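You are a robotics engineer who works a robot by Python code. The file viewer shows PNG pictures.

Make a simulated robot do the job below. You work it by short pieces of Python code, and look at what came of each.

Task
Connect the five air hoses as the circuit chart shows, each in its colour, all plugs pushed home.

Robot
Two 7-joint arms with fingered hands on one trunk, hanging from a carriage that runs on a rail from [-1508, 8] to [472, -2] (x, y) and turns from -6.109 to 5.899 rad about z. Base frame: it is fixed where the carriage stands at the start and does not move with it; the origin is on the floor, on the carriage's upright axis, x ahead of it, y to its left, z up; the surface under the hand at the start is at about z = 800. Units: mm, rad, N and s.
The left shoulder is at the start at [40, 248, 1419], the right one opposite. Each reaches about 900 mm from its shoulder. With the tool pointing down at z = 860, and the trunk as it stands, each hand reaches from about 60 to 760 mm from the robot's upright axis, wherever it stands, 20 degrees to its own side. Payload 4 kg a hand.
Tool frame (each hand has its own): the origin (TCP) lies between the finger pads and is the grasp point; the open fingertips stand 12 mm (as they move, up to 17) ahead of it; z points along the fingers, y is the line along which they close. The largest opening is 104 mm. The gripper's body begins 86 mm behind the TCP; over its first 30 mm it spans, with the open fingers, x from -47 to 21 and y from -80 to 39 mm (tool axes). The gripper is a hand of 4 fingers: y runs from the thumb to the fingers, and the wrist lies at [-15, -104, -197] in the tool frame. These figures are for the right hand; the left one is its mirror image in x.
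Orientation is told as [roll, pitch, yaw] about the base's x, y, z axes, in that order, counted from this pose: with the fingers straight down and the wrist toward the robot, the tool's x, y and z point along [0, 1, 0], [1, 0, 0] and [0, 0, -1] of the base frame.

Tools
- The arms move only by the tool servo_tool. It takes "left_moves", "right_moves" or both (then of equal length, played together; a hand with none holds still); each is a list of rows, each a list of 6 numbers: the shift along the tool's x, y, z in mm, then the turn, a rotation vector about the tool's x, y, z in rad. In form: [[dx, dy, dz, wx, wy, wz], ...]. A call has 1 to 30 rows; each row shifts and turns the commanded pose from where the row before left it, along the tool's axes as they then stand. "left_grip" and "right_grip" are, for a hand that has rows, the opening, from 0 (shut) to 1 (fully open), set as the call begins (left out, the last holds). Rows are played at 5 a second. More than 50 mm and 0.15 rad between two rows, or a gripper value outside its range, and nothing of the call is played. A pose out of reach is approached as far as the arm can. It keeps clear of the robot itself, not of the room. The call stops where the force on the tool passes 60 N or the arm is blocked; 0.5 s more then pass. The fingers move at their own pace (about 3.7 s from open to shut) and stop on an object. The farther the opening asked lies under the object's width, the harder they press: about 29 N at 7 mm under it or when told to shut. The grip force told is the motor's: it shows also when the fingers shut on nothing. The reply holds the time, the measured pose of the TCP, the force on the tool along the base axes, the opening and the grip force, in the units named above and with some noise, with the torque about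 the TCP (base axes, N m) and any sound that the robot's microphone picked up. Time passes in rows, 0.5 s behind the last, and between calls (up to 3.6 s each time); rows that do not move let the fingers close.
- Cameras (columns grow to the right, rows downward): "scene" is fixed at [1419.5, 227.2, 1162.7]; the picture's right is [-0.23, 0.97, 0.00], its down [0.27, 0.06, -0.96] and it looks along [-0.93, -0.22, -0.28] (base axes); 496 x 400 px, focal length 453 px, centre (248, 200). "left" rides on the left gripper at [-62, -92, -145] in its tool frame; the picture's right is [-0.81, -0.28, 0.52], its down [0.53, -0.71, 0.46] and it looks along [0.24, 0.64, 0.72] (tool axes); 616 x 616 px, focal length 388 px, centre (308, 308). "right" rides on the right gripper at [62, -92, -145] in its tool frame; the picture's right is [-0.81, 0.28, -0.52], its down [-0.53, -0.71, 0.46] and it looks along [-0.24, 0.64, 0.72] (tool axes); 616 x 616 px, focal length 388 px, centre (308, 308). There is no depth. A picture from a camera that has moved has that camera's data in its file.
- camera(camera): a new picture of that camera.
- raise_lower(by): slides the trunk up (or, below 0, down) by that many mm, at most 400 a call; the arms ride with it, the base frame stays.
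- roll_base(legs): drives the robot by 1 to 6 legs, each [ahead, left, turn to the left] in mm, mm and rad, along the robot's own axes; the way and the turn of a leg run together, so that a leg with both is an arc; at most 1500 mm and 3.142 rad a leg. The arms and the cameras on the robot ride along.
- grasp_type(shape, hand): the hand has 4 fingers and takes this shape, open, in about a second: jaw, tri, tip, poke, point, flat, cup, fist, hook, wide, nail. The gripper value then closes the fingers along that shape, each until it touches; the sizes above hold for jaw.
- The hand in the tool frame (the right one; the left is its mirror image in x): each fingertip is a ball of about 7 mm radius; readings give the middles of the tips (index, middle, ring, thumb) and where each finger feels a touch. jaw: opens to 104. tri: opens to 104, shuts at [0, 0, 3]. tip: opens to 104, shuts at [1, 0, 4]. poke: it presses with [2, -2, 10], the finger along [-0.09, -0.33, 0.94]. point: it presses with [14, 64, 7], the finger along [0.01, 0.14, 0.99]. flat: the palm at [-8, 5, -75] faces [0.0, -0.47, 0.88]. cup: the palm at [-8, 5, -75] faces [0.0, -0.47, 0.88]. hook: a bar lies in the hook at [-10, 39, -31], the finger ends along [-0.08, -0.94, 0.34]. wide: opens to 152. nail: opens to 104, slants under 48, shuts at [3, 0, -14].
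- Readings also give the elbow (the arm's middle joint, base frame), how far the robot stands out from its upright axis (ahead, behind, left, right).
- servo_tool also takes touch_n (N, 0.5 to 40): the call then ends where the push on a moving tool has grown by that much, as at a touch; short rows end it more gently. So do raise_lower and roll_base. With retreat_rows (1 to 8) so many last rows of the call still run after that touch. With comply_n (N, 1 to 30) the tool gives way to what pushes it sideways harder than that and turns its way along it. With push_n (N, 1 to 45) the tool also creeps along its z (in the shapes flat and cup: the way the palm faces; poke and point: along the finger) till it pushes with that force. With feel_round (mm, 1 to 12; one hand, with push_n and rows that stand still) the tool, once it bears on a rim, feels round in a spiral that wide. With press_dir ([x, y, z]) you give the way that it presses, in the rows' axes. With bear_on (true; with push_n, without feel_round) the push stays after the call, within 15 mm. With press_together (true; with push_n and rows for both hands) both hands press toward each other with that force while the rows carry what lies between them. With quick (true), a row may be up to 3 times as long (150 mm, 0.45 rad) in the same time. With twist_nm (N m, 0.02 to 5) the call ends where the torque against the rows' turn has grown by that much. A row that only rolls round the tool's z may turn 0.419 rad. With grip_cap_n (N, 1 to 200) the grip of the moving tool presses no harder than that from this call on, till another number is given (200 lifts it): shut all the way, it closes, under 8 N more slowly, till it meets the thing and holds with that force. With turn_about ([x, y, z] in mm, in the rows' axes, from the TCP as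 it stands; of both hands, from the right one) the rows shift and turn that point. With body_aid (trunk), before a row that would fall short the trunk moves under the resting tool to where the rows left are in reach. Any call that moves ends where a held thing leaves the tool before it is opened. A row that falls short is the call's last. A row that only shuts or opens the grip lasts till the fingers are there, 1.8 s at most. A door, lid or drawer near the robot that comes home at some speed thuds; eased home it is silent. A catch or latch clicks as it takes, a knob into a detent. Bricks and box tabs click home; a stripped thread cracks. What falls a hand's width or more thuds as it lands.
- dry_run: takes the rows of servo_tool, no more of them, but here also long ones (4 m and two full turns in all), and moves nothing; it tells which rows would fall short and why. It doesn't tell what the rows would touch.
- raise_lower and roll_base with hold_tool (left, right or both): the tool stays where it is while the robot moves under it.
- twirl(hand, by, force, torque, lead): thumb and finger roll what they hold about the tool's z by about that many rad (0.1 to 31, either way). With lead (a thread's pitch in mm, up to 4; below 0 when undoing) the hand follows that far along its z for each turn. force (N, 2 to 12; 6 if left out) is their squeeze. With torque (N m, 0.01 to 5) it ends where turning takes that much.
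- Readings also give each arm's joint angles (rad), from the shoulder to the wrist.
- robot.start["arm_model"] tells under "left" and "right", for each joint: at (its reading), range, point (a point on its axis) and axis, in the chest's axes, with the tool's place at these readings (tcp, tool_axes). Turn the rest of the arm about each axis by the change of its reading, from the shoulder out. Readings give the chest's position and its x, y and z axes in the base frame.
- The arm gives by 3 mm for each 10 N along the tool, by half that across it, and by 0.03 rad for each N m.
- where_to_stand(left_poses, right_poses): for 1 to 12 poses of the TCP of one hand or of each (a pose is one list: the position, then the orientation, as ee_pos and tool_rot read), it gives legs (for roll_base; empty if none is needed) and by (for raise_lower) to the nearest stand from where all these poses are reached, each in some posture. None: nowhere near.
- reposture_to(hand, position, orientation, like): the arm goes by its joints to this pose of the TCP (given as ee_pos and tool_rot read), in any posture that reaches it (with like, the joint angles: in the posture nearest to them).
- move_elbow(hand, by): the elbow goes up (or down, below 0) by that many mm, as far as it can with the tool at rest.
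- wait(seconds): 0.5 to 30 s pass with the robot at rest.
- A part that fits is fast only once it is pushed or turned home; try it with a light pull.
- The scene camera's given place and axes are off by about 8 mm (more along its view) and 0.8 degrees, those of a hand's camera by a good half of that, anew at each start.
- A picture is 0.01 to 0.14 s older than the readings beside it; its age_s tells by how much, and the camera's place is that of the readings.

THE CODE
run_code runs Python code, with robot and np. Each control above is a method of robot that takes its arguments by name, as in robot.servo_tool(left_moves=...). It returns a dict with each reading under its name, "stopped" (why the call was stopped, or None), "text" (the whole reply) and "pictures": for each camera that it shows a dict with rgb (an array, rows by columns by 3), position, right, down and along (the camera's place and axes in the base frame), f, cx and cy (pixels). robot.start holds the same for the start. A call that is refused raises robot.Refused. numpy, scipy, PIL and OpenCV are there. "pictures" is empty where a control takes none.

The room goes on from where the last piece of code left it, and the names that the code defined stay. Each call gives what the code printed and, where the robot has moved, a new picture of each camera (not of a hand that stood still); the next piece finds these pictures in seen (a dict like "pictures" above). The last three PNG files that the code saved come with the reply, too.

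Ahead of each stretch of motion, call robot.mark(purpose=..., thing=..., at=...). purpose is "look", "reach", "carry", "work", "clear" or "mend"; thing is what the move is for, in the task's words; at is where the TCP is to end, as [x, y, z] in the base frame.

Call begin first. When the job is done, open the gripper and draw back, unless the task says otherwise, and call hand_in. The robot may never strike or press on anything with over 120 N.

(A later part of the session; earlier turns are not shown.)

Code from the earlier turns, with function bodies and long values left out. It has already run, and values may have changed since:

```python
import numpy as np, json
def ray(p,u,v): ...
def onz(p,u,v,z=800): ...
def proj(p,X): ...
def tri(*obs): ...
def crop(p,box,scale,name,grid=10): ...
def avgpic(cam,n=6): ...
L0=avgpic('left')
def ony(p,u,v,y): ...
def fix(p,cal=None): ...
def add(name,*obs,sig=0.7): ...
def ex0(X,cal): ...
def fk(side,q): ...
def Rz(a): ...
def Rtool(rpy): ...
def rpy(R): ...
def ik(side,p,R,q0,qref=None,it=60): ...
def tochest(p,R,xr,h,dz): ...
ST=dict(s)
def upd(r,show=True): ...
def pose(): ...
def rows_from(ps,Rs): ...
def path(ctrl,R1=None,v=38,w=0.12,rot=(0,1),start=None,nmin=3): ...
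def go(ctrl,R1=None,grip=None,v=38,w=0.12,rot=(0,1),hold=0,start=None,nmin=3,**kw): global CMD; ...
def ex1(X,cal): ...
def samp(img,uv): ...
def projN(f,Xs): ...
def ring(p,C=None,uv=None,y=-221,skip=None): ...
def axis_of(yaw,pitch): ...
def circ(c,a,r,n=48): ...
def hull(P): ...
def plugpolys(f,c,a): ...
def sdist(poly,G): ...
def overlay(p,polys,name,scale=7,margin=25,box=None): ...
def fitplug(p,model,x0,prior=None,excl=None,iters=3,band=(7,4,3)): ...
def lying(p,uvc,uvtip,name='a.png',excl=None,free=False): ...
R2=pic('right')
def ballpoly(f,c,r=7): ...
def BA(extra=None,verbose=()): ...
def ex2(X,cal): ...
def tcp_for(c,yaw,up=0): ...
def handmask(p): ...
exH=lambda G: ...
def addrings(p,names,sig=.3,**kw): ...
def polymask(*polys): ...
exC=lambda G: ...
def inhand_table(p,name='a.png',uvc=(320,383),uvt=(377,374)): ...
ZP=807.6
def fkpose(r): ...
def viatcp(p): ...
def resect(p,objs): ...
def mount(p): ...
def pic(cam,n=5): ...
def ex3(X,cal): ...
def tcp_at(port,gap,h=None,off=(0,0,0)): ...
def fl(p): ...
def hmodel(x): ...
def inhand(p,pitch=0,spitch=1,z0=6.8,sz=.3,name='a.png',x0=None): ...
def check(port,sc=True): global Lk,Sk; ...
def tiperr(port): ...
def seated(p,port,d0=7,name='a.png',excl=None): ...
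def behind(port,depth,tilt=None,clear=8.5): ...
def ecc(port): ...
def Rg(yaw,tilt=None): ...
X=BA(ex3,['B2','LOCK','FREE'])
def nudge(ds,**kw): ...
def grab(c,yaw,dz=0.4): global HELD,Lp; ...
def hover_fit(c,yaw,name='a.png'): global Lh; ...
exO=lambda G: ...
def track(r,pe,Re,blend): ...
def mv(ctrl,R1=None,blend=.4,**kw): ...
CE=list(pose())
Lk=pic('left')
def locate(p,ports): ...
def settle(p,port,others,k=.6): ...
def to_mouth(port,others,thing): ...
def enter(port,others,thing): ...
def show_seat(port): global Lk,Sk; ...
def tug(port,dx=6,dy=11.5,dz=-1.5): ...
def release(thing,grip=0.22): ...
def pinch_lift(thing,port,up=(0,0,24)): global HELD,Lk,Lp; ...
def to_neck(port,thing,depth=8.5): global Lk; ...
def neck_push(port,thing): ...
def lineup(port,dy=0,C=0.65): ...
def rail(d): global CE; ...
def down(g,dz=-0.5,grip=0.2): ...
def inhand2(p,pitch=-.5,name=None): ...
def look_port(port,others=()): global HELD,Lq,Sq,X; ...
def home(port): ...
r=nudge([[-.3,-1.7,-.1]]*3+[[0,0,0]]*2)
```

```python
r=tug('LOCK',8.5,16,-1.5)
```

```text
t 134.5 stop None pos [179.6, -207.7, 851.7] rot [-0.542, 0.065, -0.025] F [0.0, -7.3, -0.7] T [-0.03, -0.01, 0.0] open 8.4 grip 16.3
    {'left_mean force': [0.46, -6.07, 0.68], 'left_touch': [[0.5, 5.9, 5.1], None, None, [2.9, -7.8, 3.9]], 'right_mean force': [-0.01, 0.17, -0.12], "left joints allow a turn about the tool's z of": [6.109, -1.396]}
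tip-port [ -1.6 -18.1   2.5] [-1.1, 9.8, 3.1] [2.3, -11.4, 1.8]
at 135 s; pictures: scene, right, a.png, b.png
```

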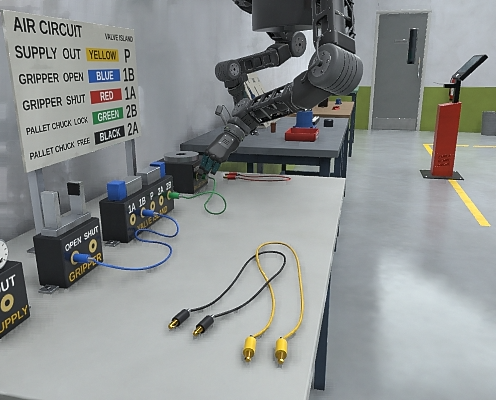

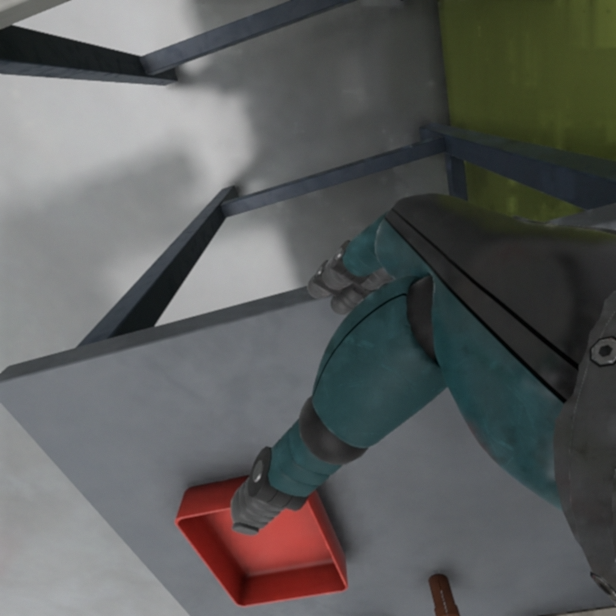

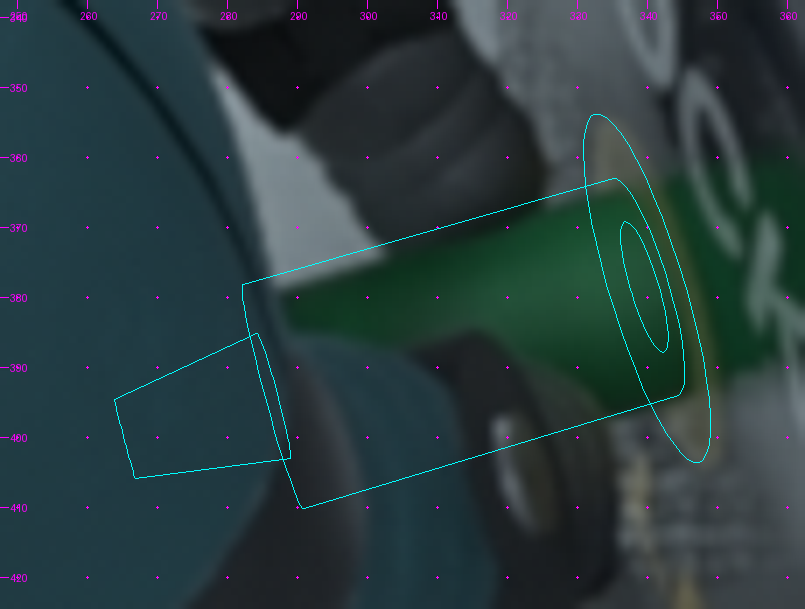

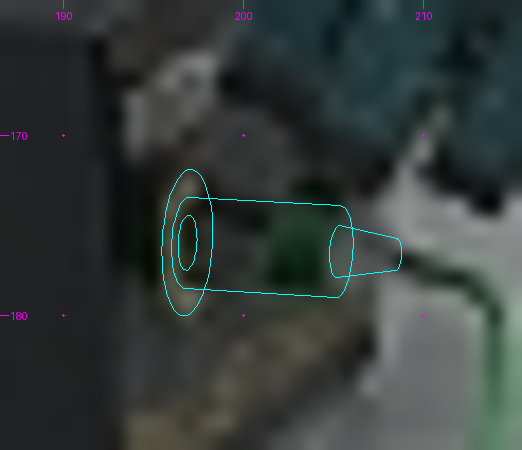

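```python
BACK=3.5
r=release('green hose plug',0.22)
g=(np.r_[X['red2c'][:2],ZP],np.radians(8.4))
p,R=tcp_for(*g,13)
robot.mark(purpose='reach',thing='red hose plug',at=fl(p-[0,0,12]))
r=mv([CE[0]+[0,18,48],p+[0,0,65],p],R,v=30,rot=(.2,.9))
g=hover_fit(*g)
```

```text
t 136.7 stop None pos [180.8, -207.9, 851.1] rot [-0.542, 0.065, -0.025] F [-0.5, 0.4, 0.4] T [-0.03, -0.03, -0.03] open 25.9 grip 0.0
    {'left_mean force': [0.25, 0.18, -0.05], 'right_mean force': [-0.21, 0.11, -0.22], "left joints allow a turn about the tool's z of": [6.109, -1.396]}
t 139.1 stop None pos [20.2, -159.1, 824.7] rot [-0.528, 0.063, 0.141] F [-0.5, 0.3, -0.1] T [0.01, 0.02, 0.0] open 25.6 grip 0.0
    {"left joints allow a turn about the tool's z of": [3.491, -1.571]}
    off [ 0.5 -2.2  1.2] [-0.26  0.07 -0.31] rows 10 elbow [150.5, 173.1, 1098.2] q [-0.075, 0.271, -1.449, 1.632, 2.382, 1.613, -0.386]
plug [  20.8 -162.7  807.6] yaw 8.4 rms 0.064
at 139 s; pictures: scene, left, a.png
```

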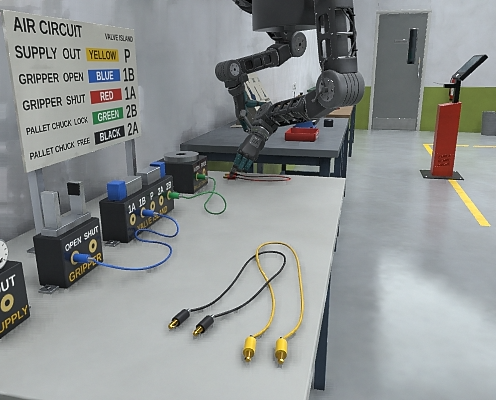

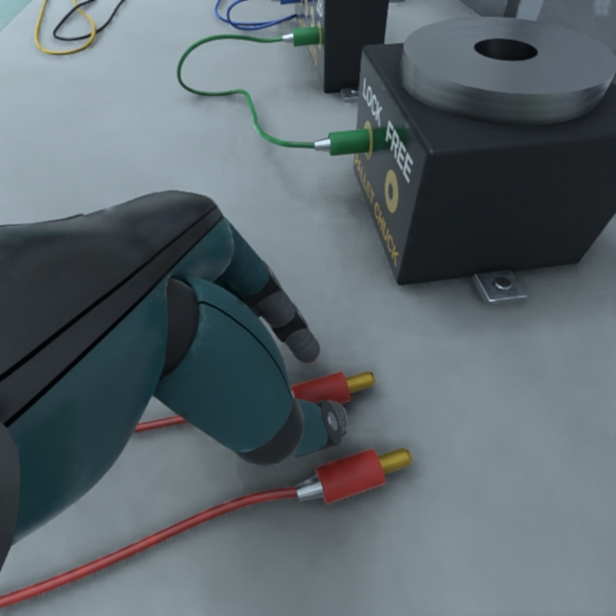

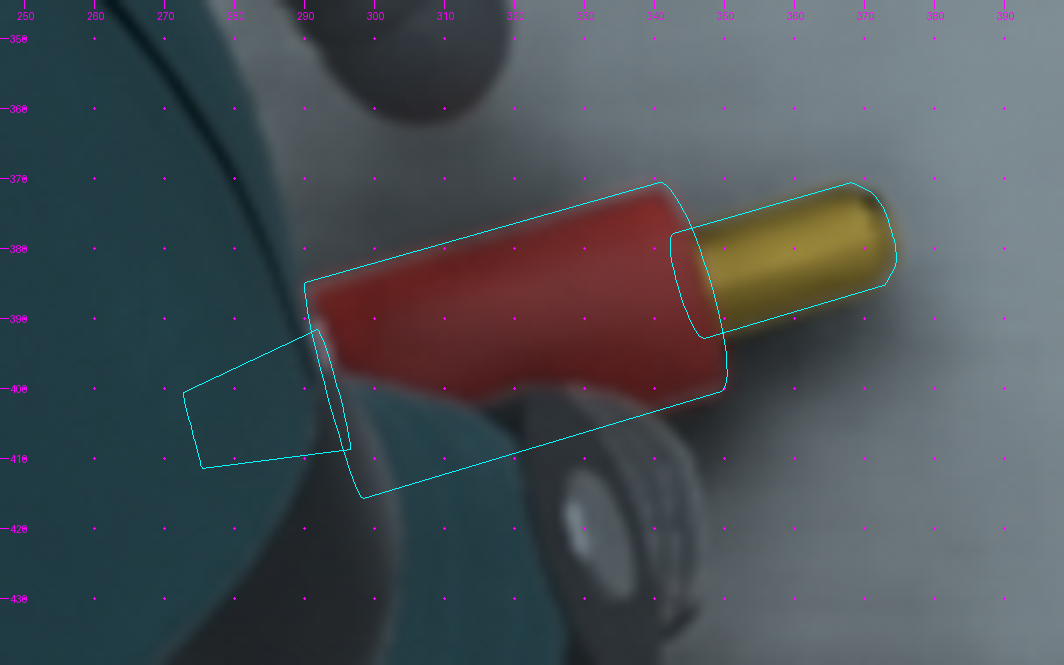

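```python
down(g);pinch_lift('red hose plug','SHUT');HELD=inhand2(Lk)
# hose lengths from the earlier pictures
def plen(p,uvs): P=np.array([onz(fix(p),*uv,803) for uv in uvs]);return np.linalg.norm(np.diff(P,axis=0),axis=1).sum(),P[:,:2].round(0).tolist()
print('red',plen(R2,[(264,80),(230,87),(180,106),(130,130),(90,156),(76,180),(82,205),(105,222),(135,220),(175,203),(215,177),(255,150),(292,139)]))
print('black',plen(L0,[(439,223),(437,245),(443,280),(452,303),(470,345),(490,368),(510,376),(530,369),(537,352),(528,328),(500,292),(475,260),(464,232),(464,211)]))
print('yellow',plen(L0,[(374,250),(377,272),(400,303),(440,345),(480,383),(520,409),(545,413),(563,402),(565,385),(550,361),(520,336),(485,317),(452,303),(415,278),(397,255),(393,234)]))
```

```text
t 140.5 stop None pos [20.4, -157.8, 812.8] rot [-0.528, 0.06, 0.148] F [-0.4, 0.4, 8.6] T [0.04, -0.12, 0.03] open 18.7 grip 0.0
    {'left_touch': [[4.6, 15.6, 11.6], None, None, None], "left joints allow a turn about the tool's z of": [3.491, -1.571]}
    off [-0.3 -0.4  2.8] [-0.24 -0.1   0.05] rows 5 elbow [148.1, 171.2, 1096.7] q [-0.065, 0.26, -1.461, 1.587, 2.391, 1.6, -0.351]
t 141.6 stop None pos [23.3, -156.9, 811.7] rot [-0.529, 0.061, 0.15] F [1.9, 1.9, 6.6] T [0.03, -0.11, -0.01] open 10.8 grip 11.1
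    {'left_mean force': [1.7, 1.62, 8.78], 'left_touch': [[1.1, 8.0, 7.2], None, None, [1.0, -8.3, 4.3]], 'right_mean force': [0.07, 0.1, -0.08], "left joints allow a turn about the tool's z of": [3.491, -1.571]}
    [[-1.6, 11.4, 3.8], [7.3, -2.9, -50.6], [25.3, -6.8, -60.0], [0.4, -13.2, 4.0]]
plug [  22.5 -161.2  807.6] yaw 7.8 rms 0.074
in hand [-1.51 -1.14  5.72] [-0.863 -0.013  0.505]
t 143.1 stop None pos [21.8, -155.0, 833.8] rot [-0.526, 0.063, 0.147] F [0.0, -0.7, -0.3] T [0.01, 0.04, -0.03] open 8.5 grip 5.5
    {'left_touch': [[-0.1, 5.8, 5.2], None, None, [1.0, -8.4, 5.6]], "left joints allow a turn about the tool's z of": [3.491, -1.571]}
    off [ 1.1  2.5 -0.5] [-0.13  0.1  -0.02] rows 6 elbow [153.6, 181.1, 1099.7] q [-0.075, 0.286, -1.454, 1.674, 2.386, 1.642, -0.396]
[[-1.6, 11.4, 3.8], [7.7, -2.5, -56.7], [25.4, -5.3, -64.4], [0.6, -13.9, 3.1]]
in hand [-1.33 -1.7   5.74] yaw,pitch [-1.2 -0.1] tip [-25.1   -2.26  19.54] rms 0.109
in hand [-1.05 -0.92  7.02] yaw,pitch [-1.2 -0.5] tip [-24.72  -1.47  21.01] rms 0.099
red (np.float64(363.19358601689396), [[17.0, -139.0], [20.0, -116.0], [19.0, -78.0], [15.0, -38.0], [8.0, -1.0], [-4.0, 18.0], [-22.0, 24.0], [-39.0, 14.0], [-44.0, -10.0], [-41.0, -46.0], [-32.0, -83.0], [-23.0, -118.0], [-23.0, -146.0]])
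black (np.float64(592.9209760872717), [[856.0, 43.0], [820.0, 67.0], [757.0, 92.0], [716.0, 101.0], [647.0, 114.0], [607.0, 111.0], [587.0, 97.0], [584.0, 74.0], [597.0, 56.0], [629.0, 46.0], [692.0, 43.0], [757.0, 39.0], [812.0, 24.0], [848.0, 3.0]])
yellow (np.float64(773.2585970572395), [[887.0, 153.0], [841.0, 168.0], [763.0, 163.0], [669.0, 147.0], [597.0, 131.0], [549.0, 110.0], [533.0, 91.0], [535.0, 69.0], [550.0, 56.0], [581.0, 51.0], [625.0, 59.0], [671.0, 78.0], [716.0, 101.0], [788.0, 123.0], [848.0, 126.0], [893.0, 111.0]])
at 143 s; pictures: scene, left, c.png, a.png
```

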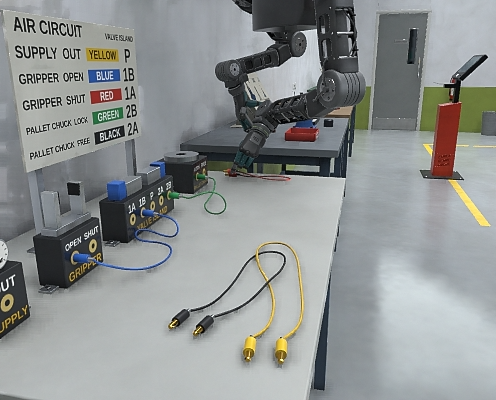

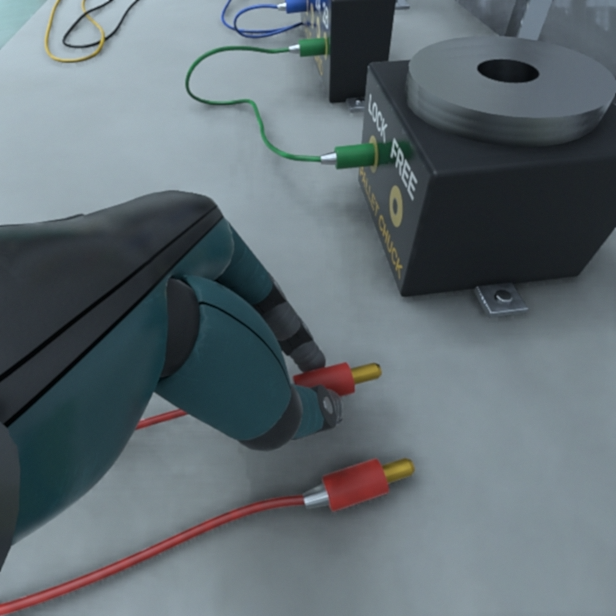

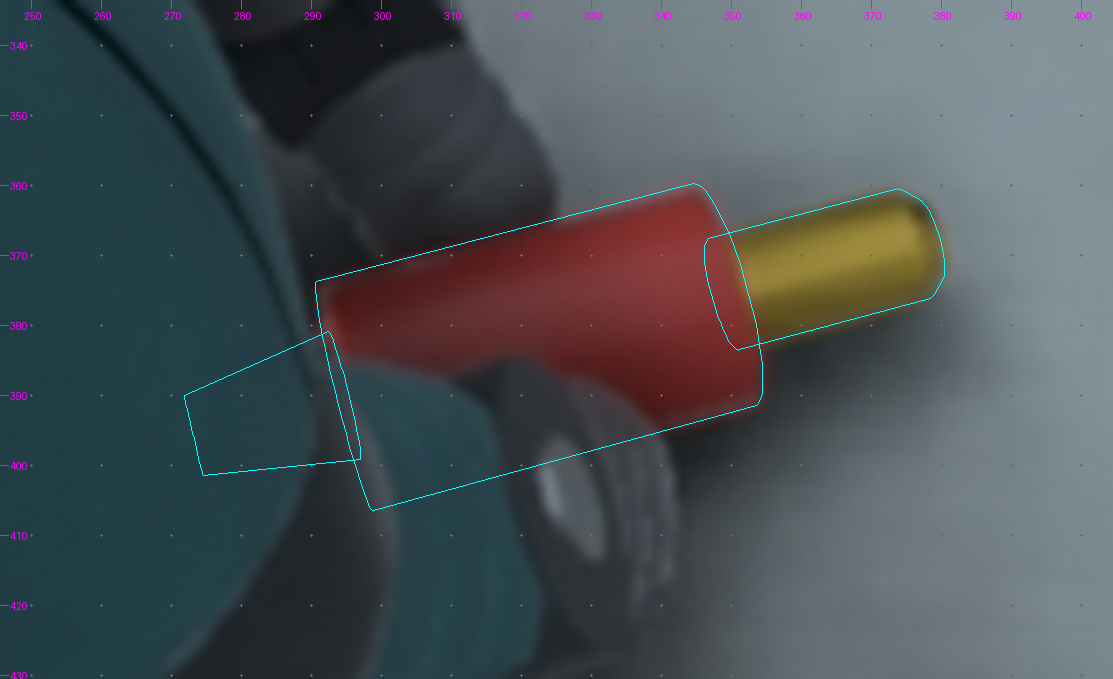

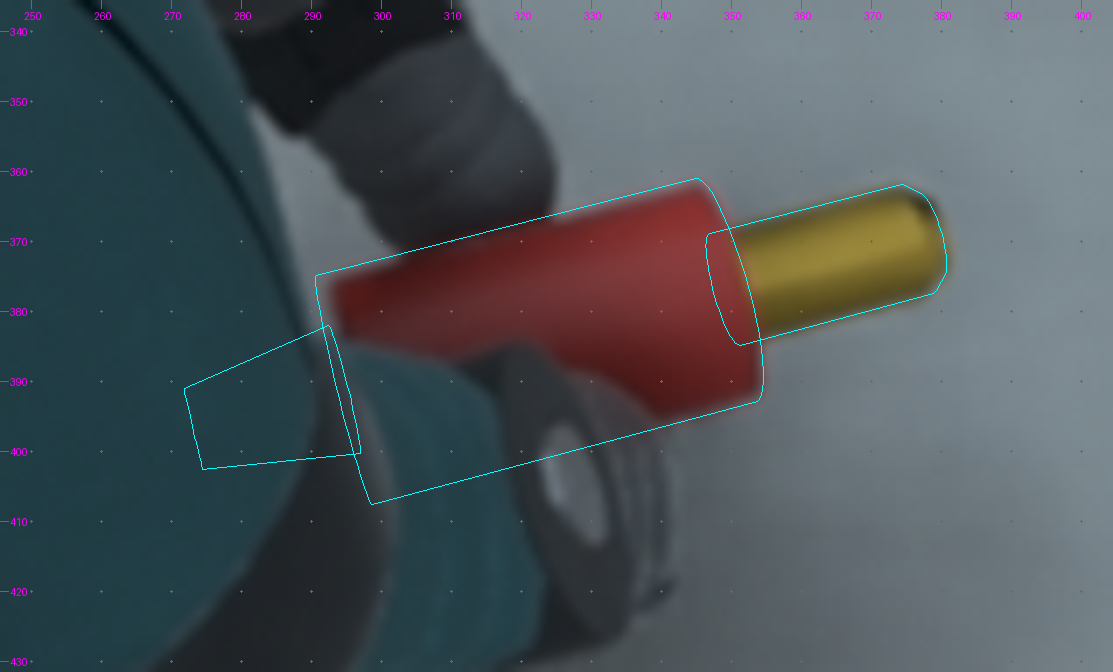

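```python
p,R=tcp_at('SHUT',25)
robot.mark(purpose='carry',thing='red hose plug',at=fl(p))
r=mv([[45,-90,890],[170,10,900],[290,10,900]],Rg(np.radians(15)),v=34)
rail(430)
Sk=pic('scene');crop(Sk,(150,165,310,275),8,'c.png');Lk=pic('left');h=inhand2(Lk,name='a.png')
```

```text
t 146.1 stop None pos [289.5, 10.8, 900.5] rot [-0.522, 0.058, 0.258] F [0.5, 0.1, -1.1] T [0.0, 0.0, 0.03] open 8.6 grip 5.4
    {'left_touch': [[0.4, 6.6, 4.3], None, None, [1.2, -8.9, 4.6]], "left joints allow a turn about the tool's z of": [5.411, -0.349]}
    off [-0.5  0.8  0.5] [ 0.13 -0.15 -0.22] rows 13 elbow [341.3, 319.6, 1280.1] q [-0.169, 1.218, -1.213, 2.225, 2.602, 1.361, -0.166]
t 148.8 stop None pos [725.0, 6.2, 900.0] rot [-0.522, 0.064, 0.258] F [0.1, 0.0, -0.1] T [0.04, -0.01, 0.0] open 8.6 grip 5.2
    {'left_touch': [[-0.5, 6.2, 4.5], None, None, [1.6, -7.2, 4.7]]}
[333.3, -4.7, -0.894] [134.6, -128.7, 961.3] [-72.2, -57.4, 1238.3]
in hand [-1.04 -0.87  6.93] yaw,pitch [-0.7 -0.5] tip [-24.73  -1.21  20.9 ] rms 0.136
at 149 s; pictures: scene, right, left, c.png, a.png
```

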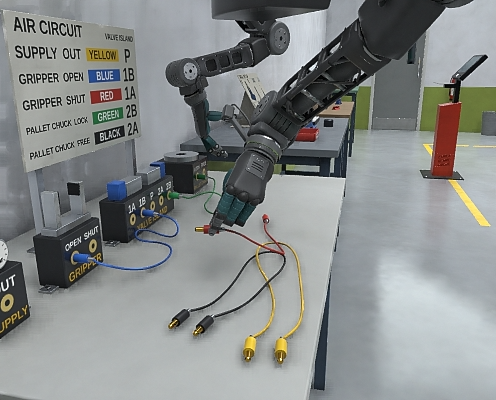

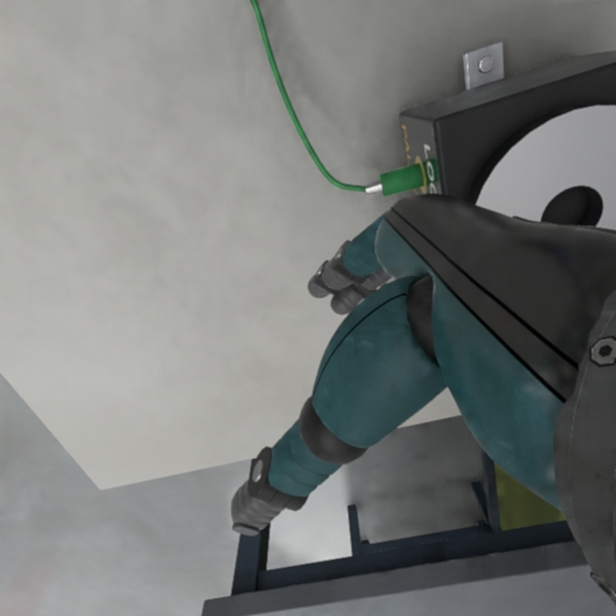

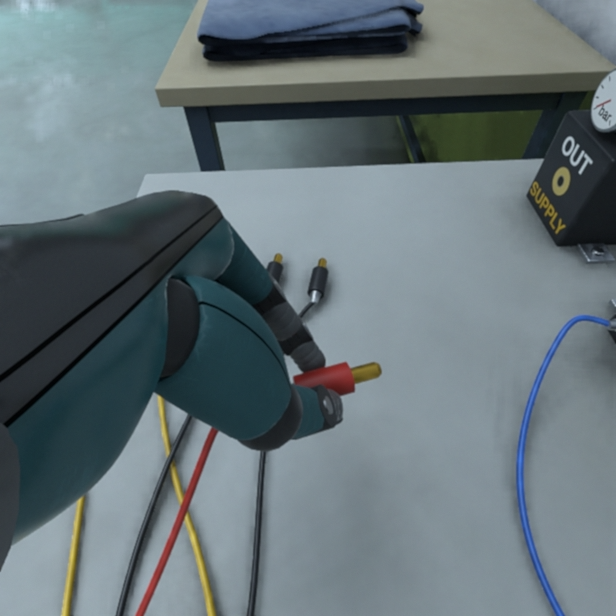

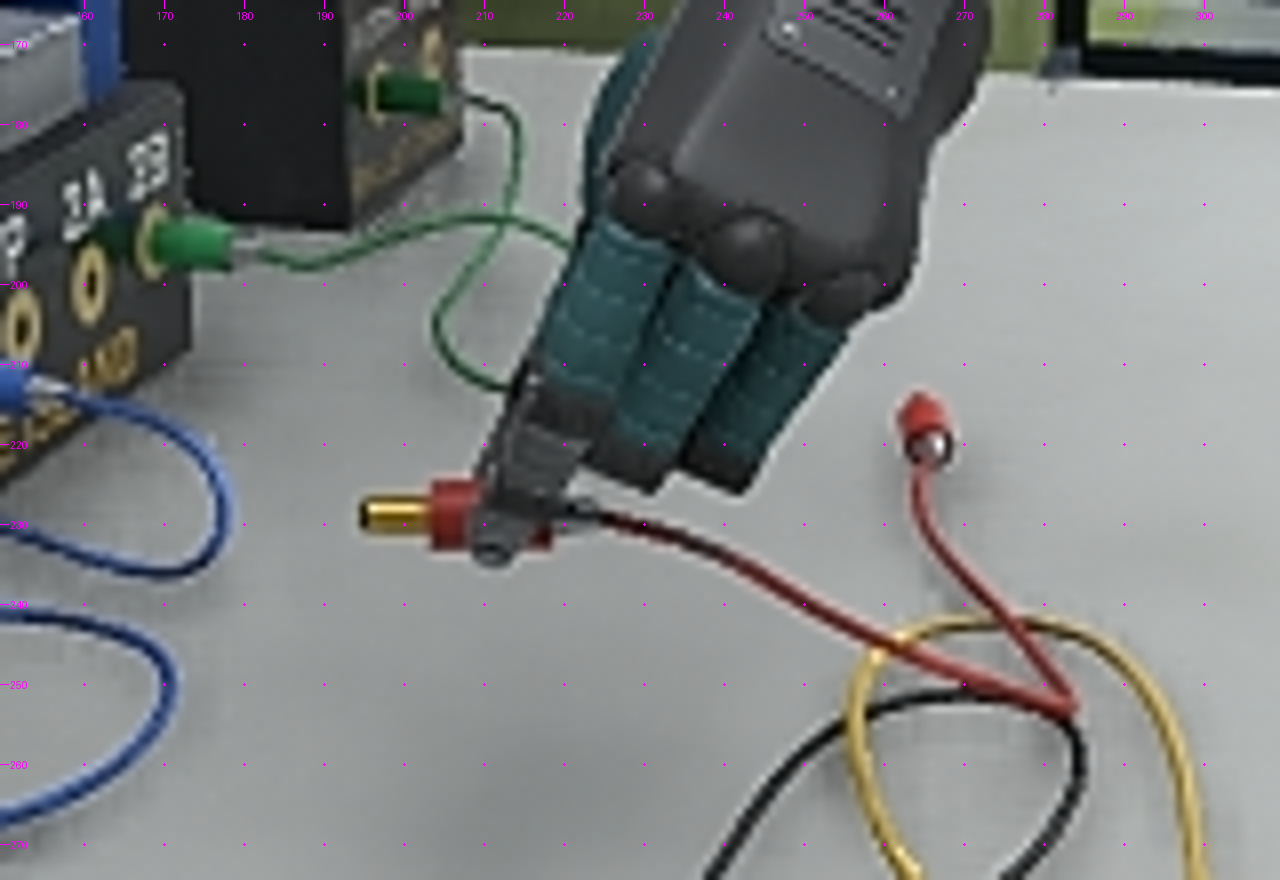

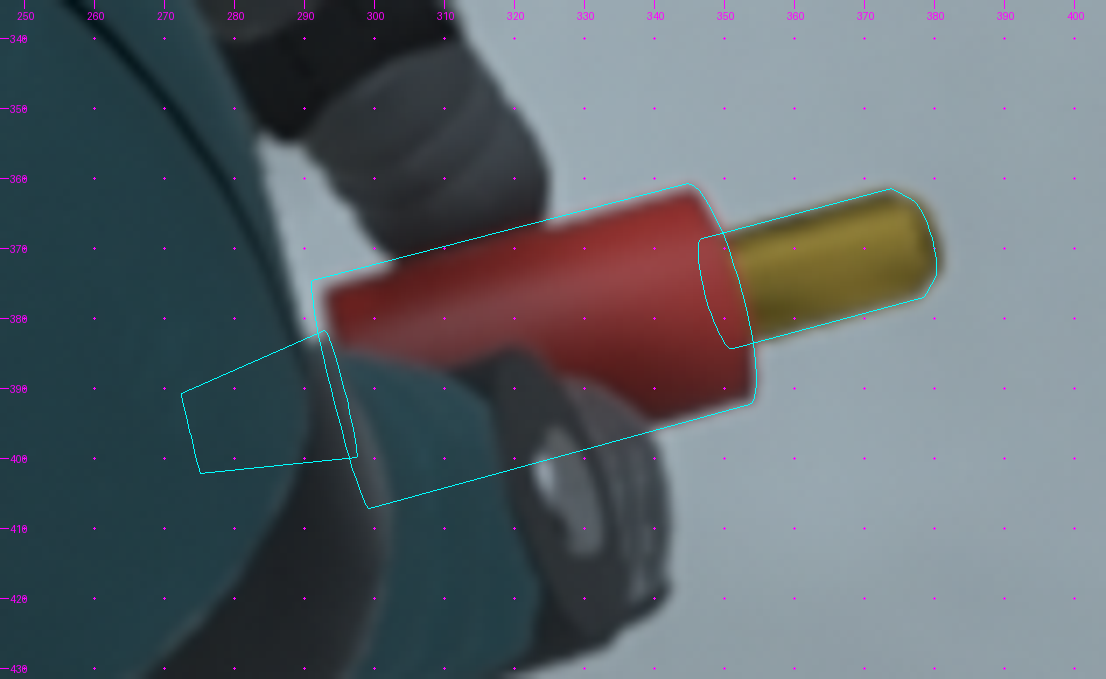

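```python
HELD=h;p,R=tcp_at('SHUT',25)
robot.mark(purpose='carry',thing='red hose plug',at=fl(p))
r=mv([p+[3,70,8],p],R,v=28,rot=(0,.8))
look_port('SHUT',['OUT'])
```

```text
t 151.1 stop None pos [730.2, -165.0, 849.8] rot [-0.528, 0.064, 0.005] F [0.8, -0.1, 0.5] T [-0.02, 0.0, 0.01] open 8.6 grip 4.6
    {'left_touch': [[-0.1, 6.7, 4.7], None, None, [0.6, -8.1, 5.3]], "left joints allow a turn about the tool's z of": [5.934, -0.175]}
    off [-0.2  2.5  0. ] [ 0.22  0.16 -0.17] rows 9 elbow [754.1, 234.0, 1186.4] q [0.11, 0.848, -1.175, 1.894, 2.745, 1.147, -0.586]
SHUT [428.9 354.8] [ 0.9 -0.  -2.3] (np.float64(12.45), 72, 0.07)
OUT [308.4 138.6] [ 0.3 -0.  -1.3] (np.float64(12.45), 61, 0.17)
scene [ 8.3 -0.6 11.3] [-0.39 -0.37  0.02] sd [1.3 1.3 1.4] [0.06 0.07 0.14]
left [-3.   2.4  4.2] [0.07 0.22 0.33] sd [0.4 0.5 0.5] [0.06 0.06 0.05]
right [ 3.2  4.2 -1. ] [ 0.36 -0.04 -0.25] sd [0.8 1.1 1. ] [0.13 0.12 0.11]
cost 48.0 known [[0.8, -0.1], [1.3, 0.1], [1.3, 1.7], [0.4, -0.2]] maxpic 2.5
SHUT [ 728.9 -224.   844.4] [0.4 0.4 0.6] [[0.1, -0.1], [-0.0, 0.3], [-0.2, 0.0], [0.3, -0.0]]
in hand [-1.11 -0.89  7.01] yaw,pitch [-0.8 -0.5] tip [-24.79  -1.26  21.  ] rms 0.096
at 151 s; pictures: scene, left, a.png, b.png
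```

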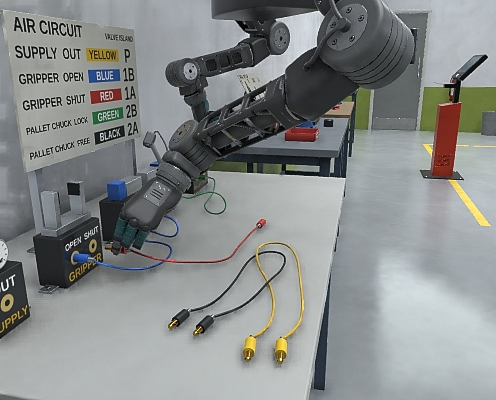

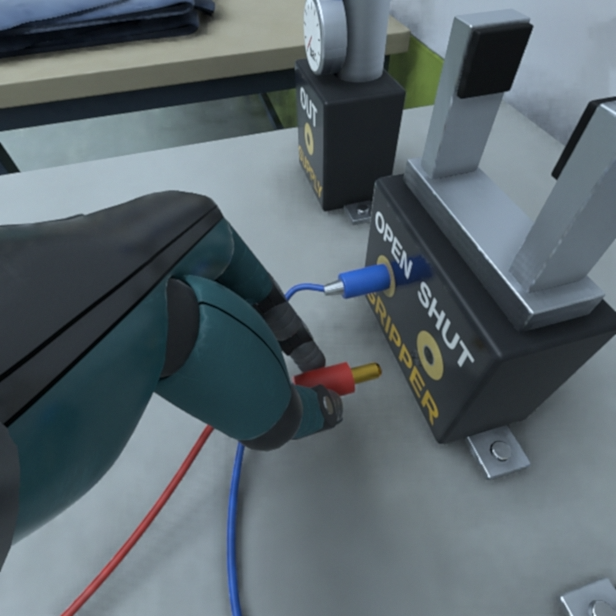

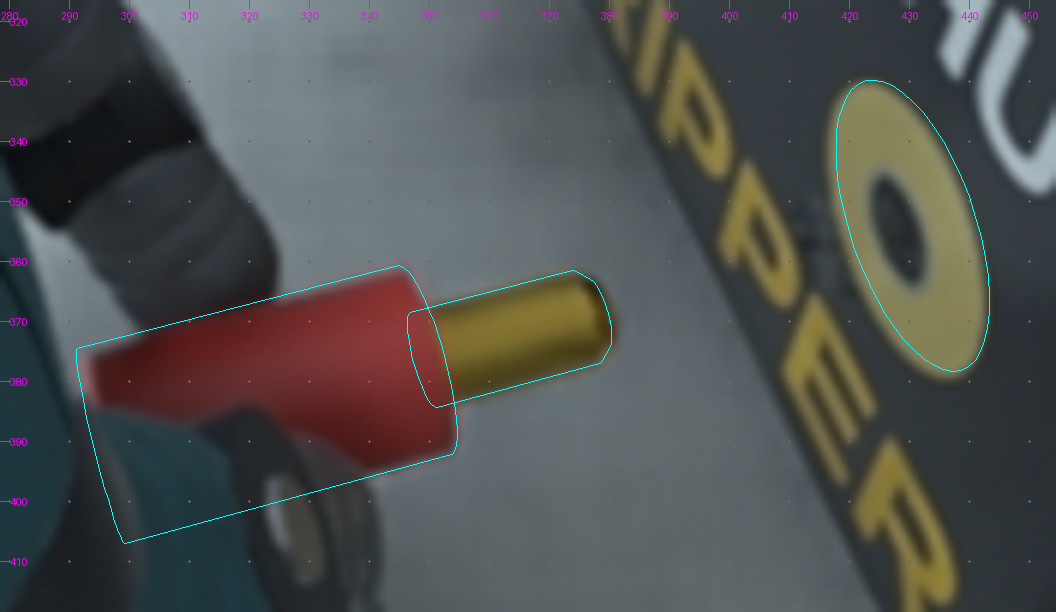

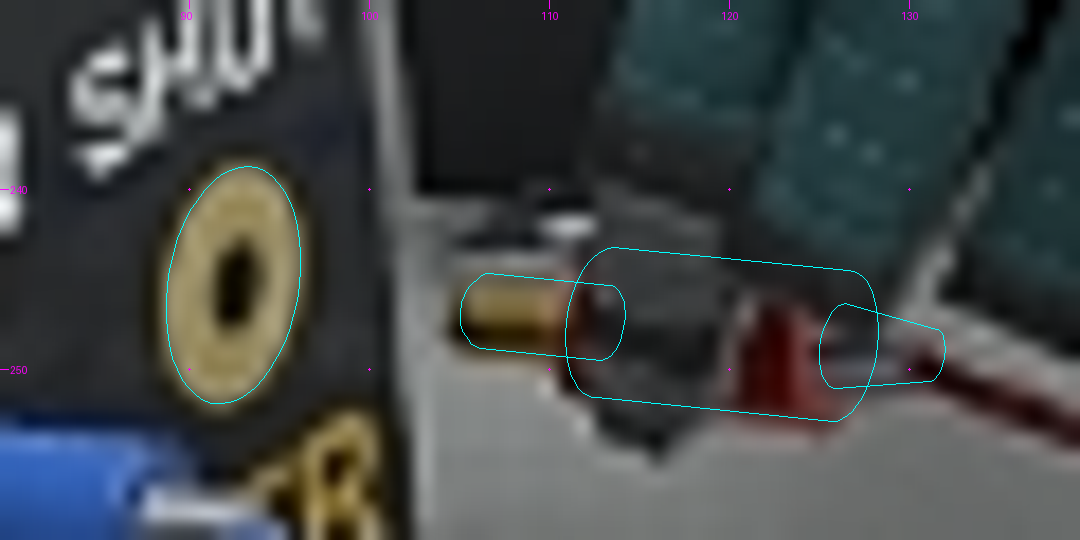

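```python
to_mouth('SHUT',['OUT'],'red hose plug')
```

```text
reading corr [-0.1 -0.3  0.7] true tip-port [-0.3 26.7  0.6]
t 152.4 stop None pos [729.1, -187.5, 848.6] rot [-0.537, 0.06, 0.005] F [-0.4, -0.7, 0.9] T [-0.01, -0.01, 0.0] open 8.6 grip 4.7
    {'left_touch': [[-0.3, 7.0, 5.1], None, None, [1.3, -7.8, 5.0]], "left joints allow a turn about the tool's z of": [5.934, -1.396]}
    off [-1.1  0.5 -1.2] [-0.25 -0.07 -0.21] rows 5 elbow [753.4, 213.1, 1179.3] q [0.157, 0.801, -1.194, 1.857, 2.763, 1.154, -0.599]
tip-port [-1.24  4.45 -1.09] tips [-1.6, 11.4, 3.8] [0.6, -13.9, 3.1]
reading corr [ 0.2 -0.2  0.3] true tip-port [-1.1  4.3 -0.8]
at 152 s; pictures: scene, left, a.png, b.png
```

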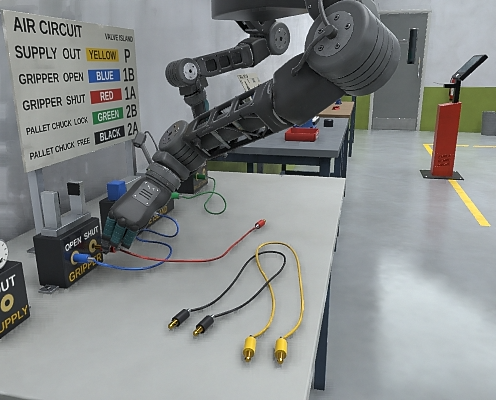

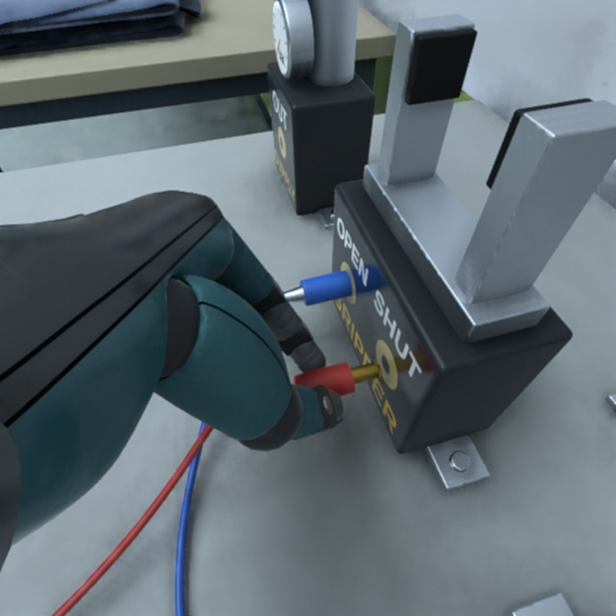

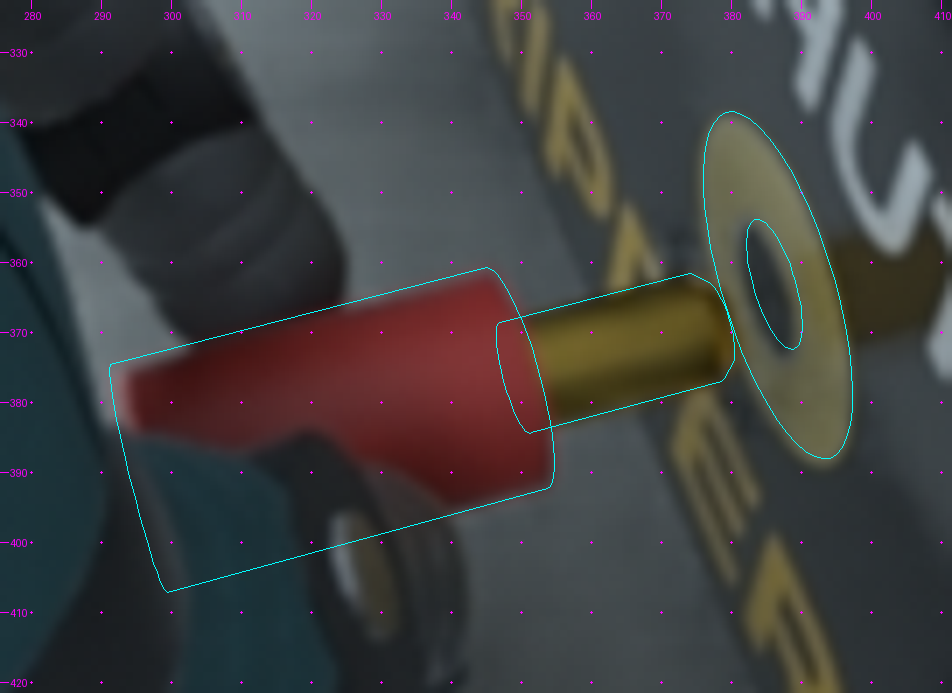

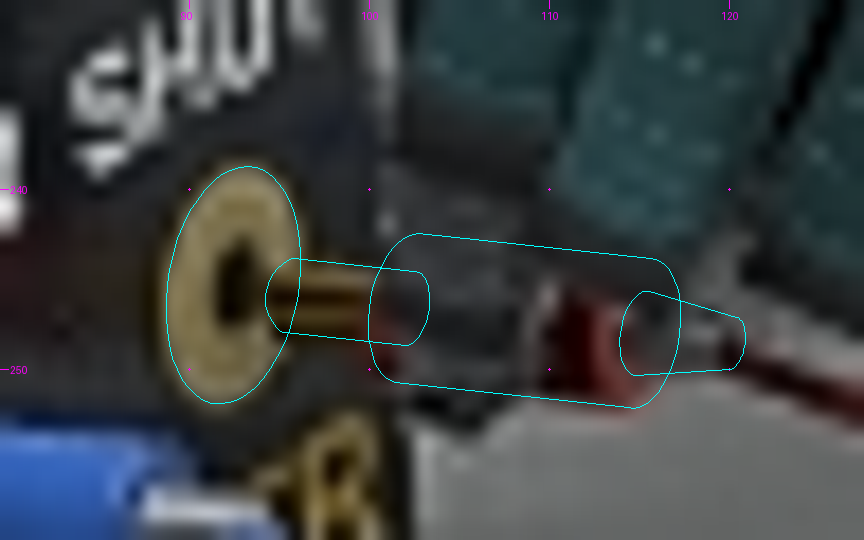

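```python
def home(port):
    global C0
    C0=CE[0].copy()
    r=nudge([[0,-2.3,0]]+[[-.6,-2.3,.1]]*5+[[-1.1,-2.3,.6]]*2+[[-1.2,-1.3,.6]]*2+[[0,0,0]]*2,touch_n=22,grip_cap_n=16);ecc(port);show_seat(port);return r
r=enter('SHUT',['OUT'],'red hose plug')
if not r['stopped'] and tiperr('SHUT')[1]<-2.2: r=home('SHUT')
```

```text
t 153.7 stop None pos [730.4, -195.2, 849.5] rot [-0.535, 0.06, 0.005] F [-0.2, 2.7, -0.3] T [-0.04, 0.04, -0.02] open 8.6 grip 7.9
    {'left_touch': [[0.0, 7.5, 5.5], None, None, [0.5, -7.4, 5.4]], "left joints allow a turn about the tool's z of": [5.934, -1.396]}
tip-port [ 0.06 -3.24 -0.26] tips [-1.6, 11.4, 3.8] [1.2, -12.6, 2.6]
true [ 0.  -3.4 -0.2]
t 156.4 stop None pos [727.7, -208.1, 850.8] rot [-0.521, 0.054, 0.015] F [5.5, 13.9, -0.6] T [0.06, -0.03, 0.11] open 7.1 grip 16.2
    {'left_mean force': [5.59, 13.99, -0.19], 'left_touch': [[-3.5, 8.4, 6.3], None, None, [1.2, -5.6, 3.5]], 'right_mean force': [0.0, -0.06, 0.2], "left joints allow a turn about the tool's z of": [6.109, -1.396], 'heard': 'snap'}
moment at pin [-33.   5. -18.] force line offset x,z [-1.3  2.4]
tip-port [ -2.3 -16.1   0.6] [-3.3, 11.9, 4.7] [0.9, -11.1, 3.4]
at 156 s; pictures: scene, left, a.png, b.png
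```

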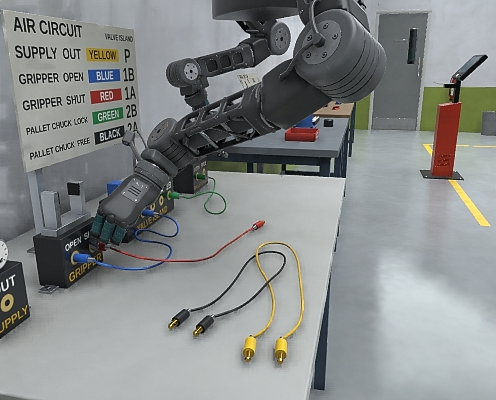

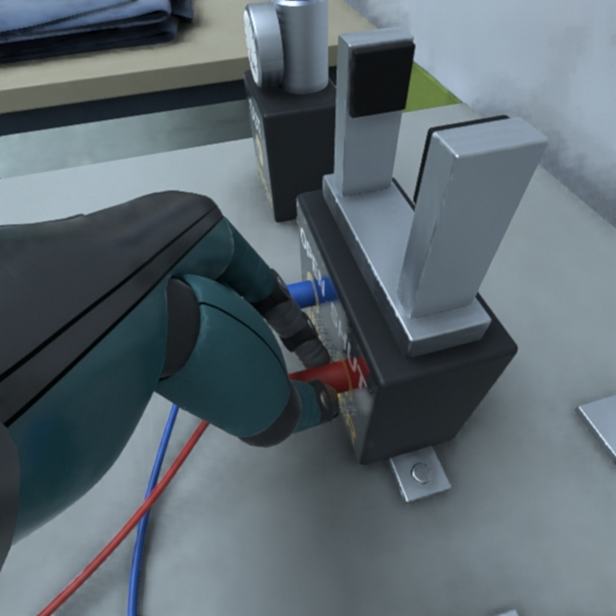

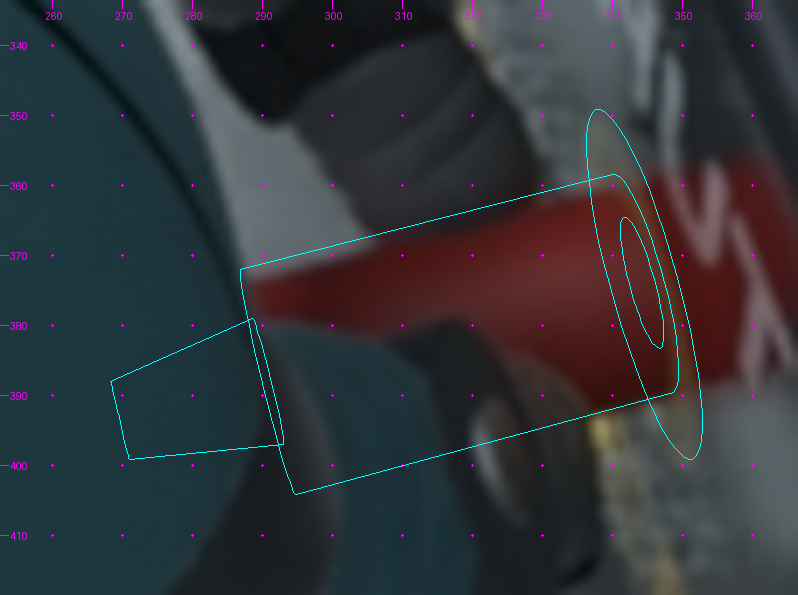

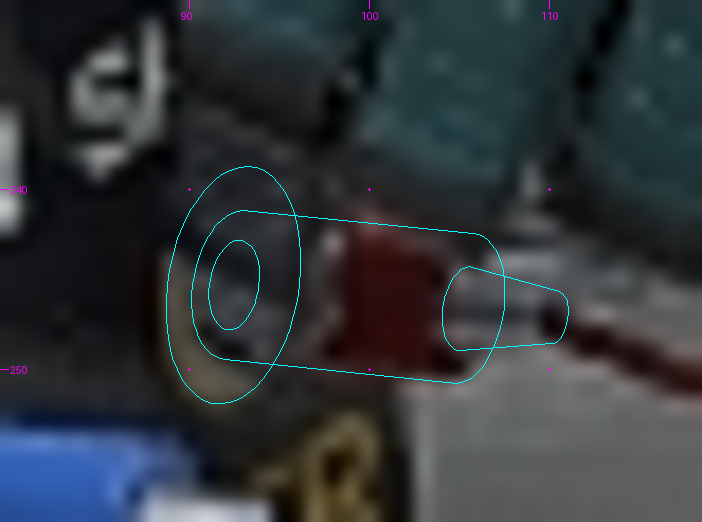

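```python
r=tug('SHUT',7,14.5,-2)
g=lying(Sk,(258,226),(264,221),'c.png')
```

```text
t 157.7 stop None pos [730.2, -205.8, 852.4] rot [-0.541, 0.06, 0.0] F [0.0, -4.7, 1.4] T [-0.02, -0.01, -0.05] open 6.9 grip 16.2
    {'left_mean force': [-0.32, -3.89, 1.06], 'left_touch': [[-0.1, 4.9, 4.8], None, None, [-3.1, -6.6, 4.0]], 'right_mean force': [0.1, -0.22, -0.35], "left joints allow a turn about the tool's z of": [5.934, -1.396]}
tip-port [ -0.3 -13.9   2.8] [-1.2, 9.1, 3.9] [-4.1, -11.2, 3.2]
numpy/_core/fromnumeric.py:3860: RuntimeWarning: Mean of empty slice.
  return _methods._mean(a, axis=axis, dtype=dtype,
numpy/_core/_methods.py:136: RuntimeWarning: invalid value encountered in divide
  ret = um.true_divide(
Traceback (most recent call last):
  File "code77", line 3, in <module>
    g=lying(Sk,(258,226),(264,221),'c.png')
  File "code12", line 72, in lying
    x,e=fitplug(p,model,x0,excl=excl)
        ~~~~~~~^^^^^^^^^^^^^^^^^^^^^^
  File "code12", line 65, in fitplug
    so=least_squares(res,x,diff_step=None,x_scale='jac',loss='soft_l1',f_scale=.3);x=so.x
ValueError: Residuals are not finite in the initial point.
at 158 s; pictures: scene, right, a.png, b.png
```

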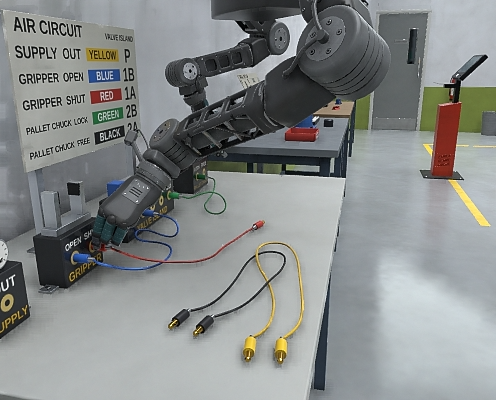

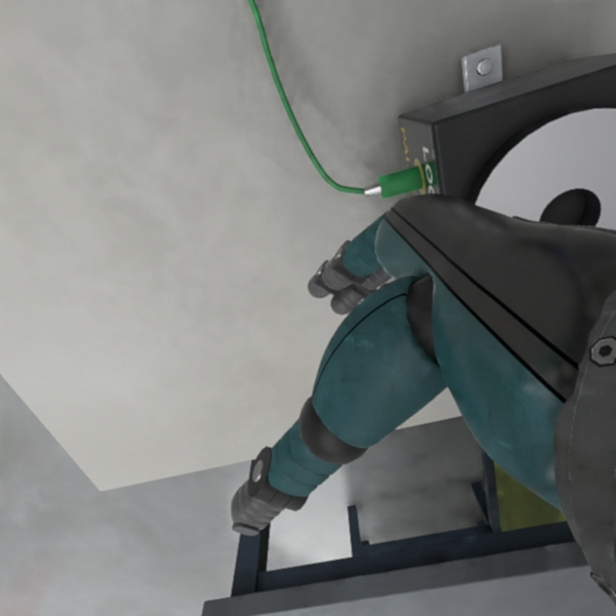

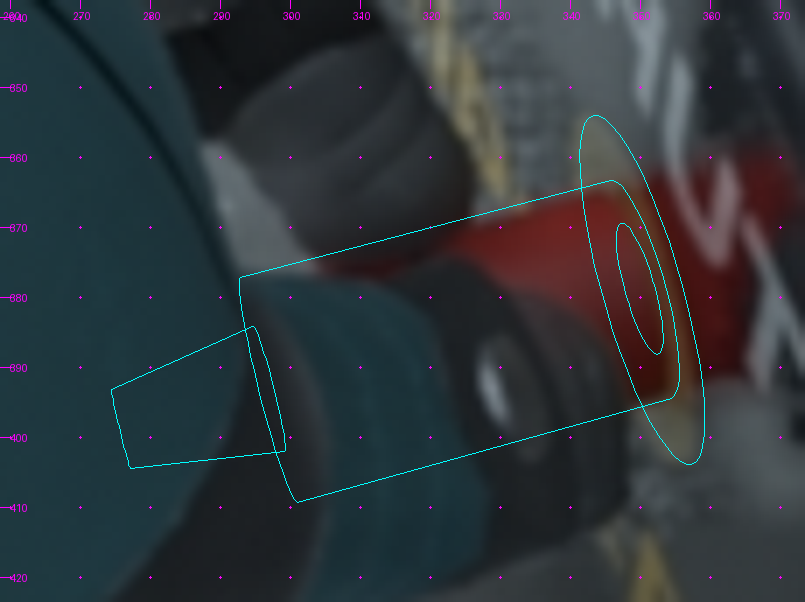

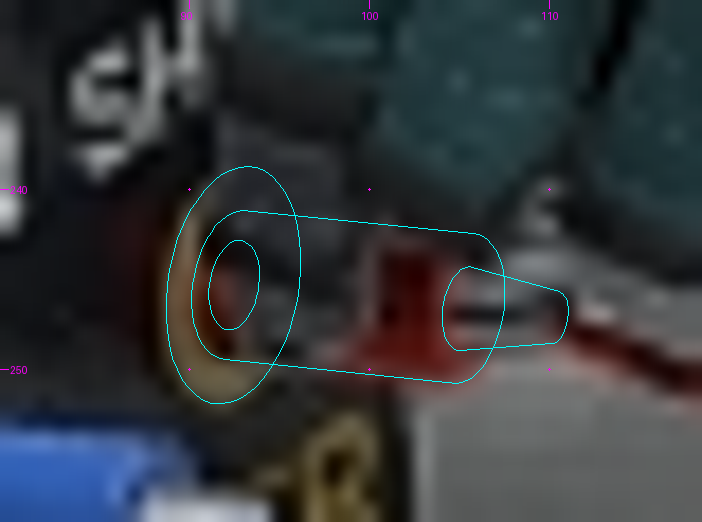

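```python
f=fix(Sk);c=onz(f,259.5,224.7,ZP);print(c)
overlay(Sk,plugpolys(f,c,axis_of(np.radians(-102),0)),'a.png',28,margin=7)
g=(c,np.radians(-102));p,R=tcp_for(*g,14)
ps,Rs=path([CE[0]+[0,20,60],p+[20,0,80],p],R,36,.13,(.15,.9),start=tuple(CE));print(len(ps),robot.dry_run(left_moves=rows_from(ps,Rs))['text'])
xr,_,hh=ST['robot x, y, heading'];q=np.array(ST['left_joint angles'])
for pp,RR in list(zip(ps,Rs))[::2]:
    q,e,m=ik('left',*tochest(pp,RR,xr,hh,0),q,qref=q,it=15);print(q.round(2),round(e,3),round(m,2))
```

```text
[450.469  26.803 807.6  ]
20 every row is in reach
left fingertips at the last pose, as now bent (base frame): [[450.0, 17.0, 821.0], [490.0, 17.0, 871.0], [509.0, 15.0, 870.0], [452.0, 37.0, 825.0]]
[ 0.04  0.7  -1.01  1.83  2.74  1.12 -0.74] 0.0 0.12
[-0.11  0.71 -0.87  1.96  2.71  1.15 -0.84] 0.0 0.15
[-0.24  0.83 -0.85  2.12  2.67  1.07 -0.89] 0.0 0.19
[-0.27  1.   -0.92  2.19  2.64  0.9  -0.93] 0.0 0.22
[-0.26  1.12 -1.    2.22  2.58  0.73 -0.97] 0.0 0.28
[-0.24  1.2  -1.08  2.23  2.53  0.56 -1.06] 0.0 0.28
[-0.16  1.24 -1.21  2.22  2.54  0.4  -1.22] 0.0 0.29
[ 0.12  1.25 -1.53  2.19  2.59  0.3  -1.39] 0.0 0.27
[ 0.54  1.15 -2.01  2.13  2.59  0.25 -1.44] 0.0 0.27
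[ 0.52  1.02 -2.04  2.    2.52  0.22 -1.43] 0.0 0.34
at 158 s; pictures: scene, a.png
```

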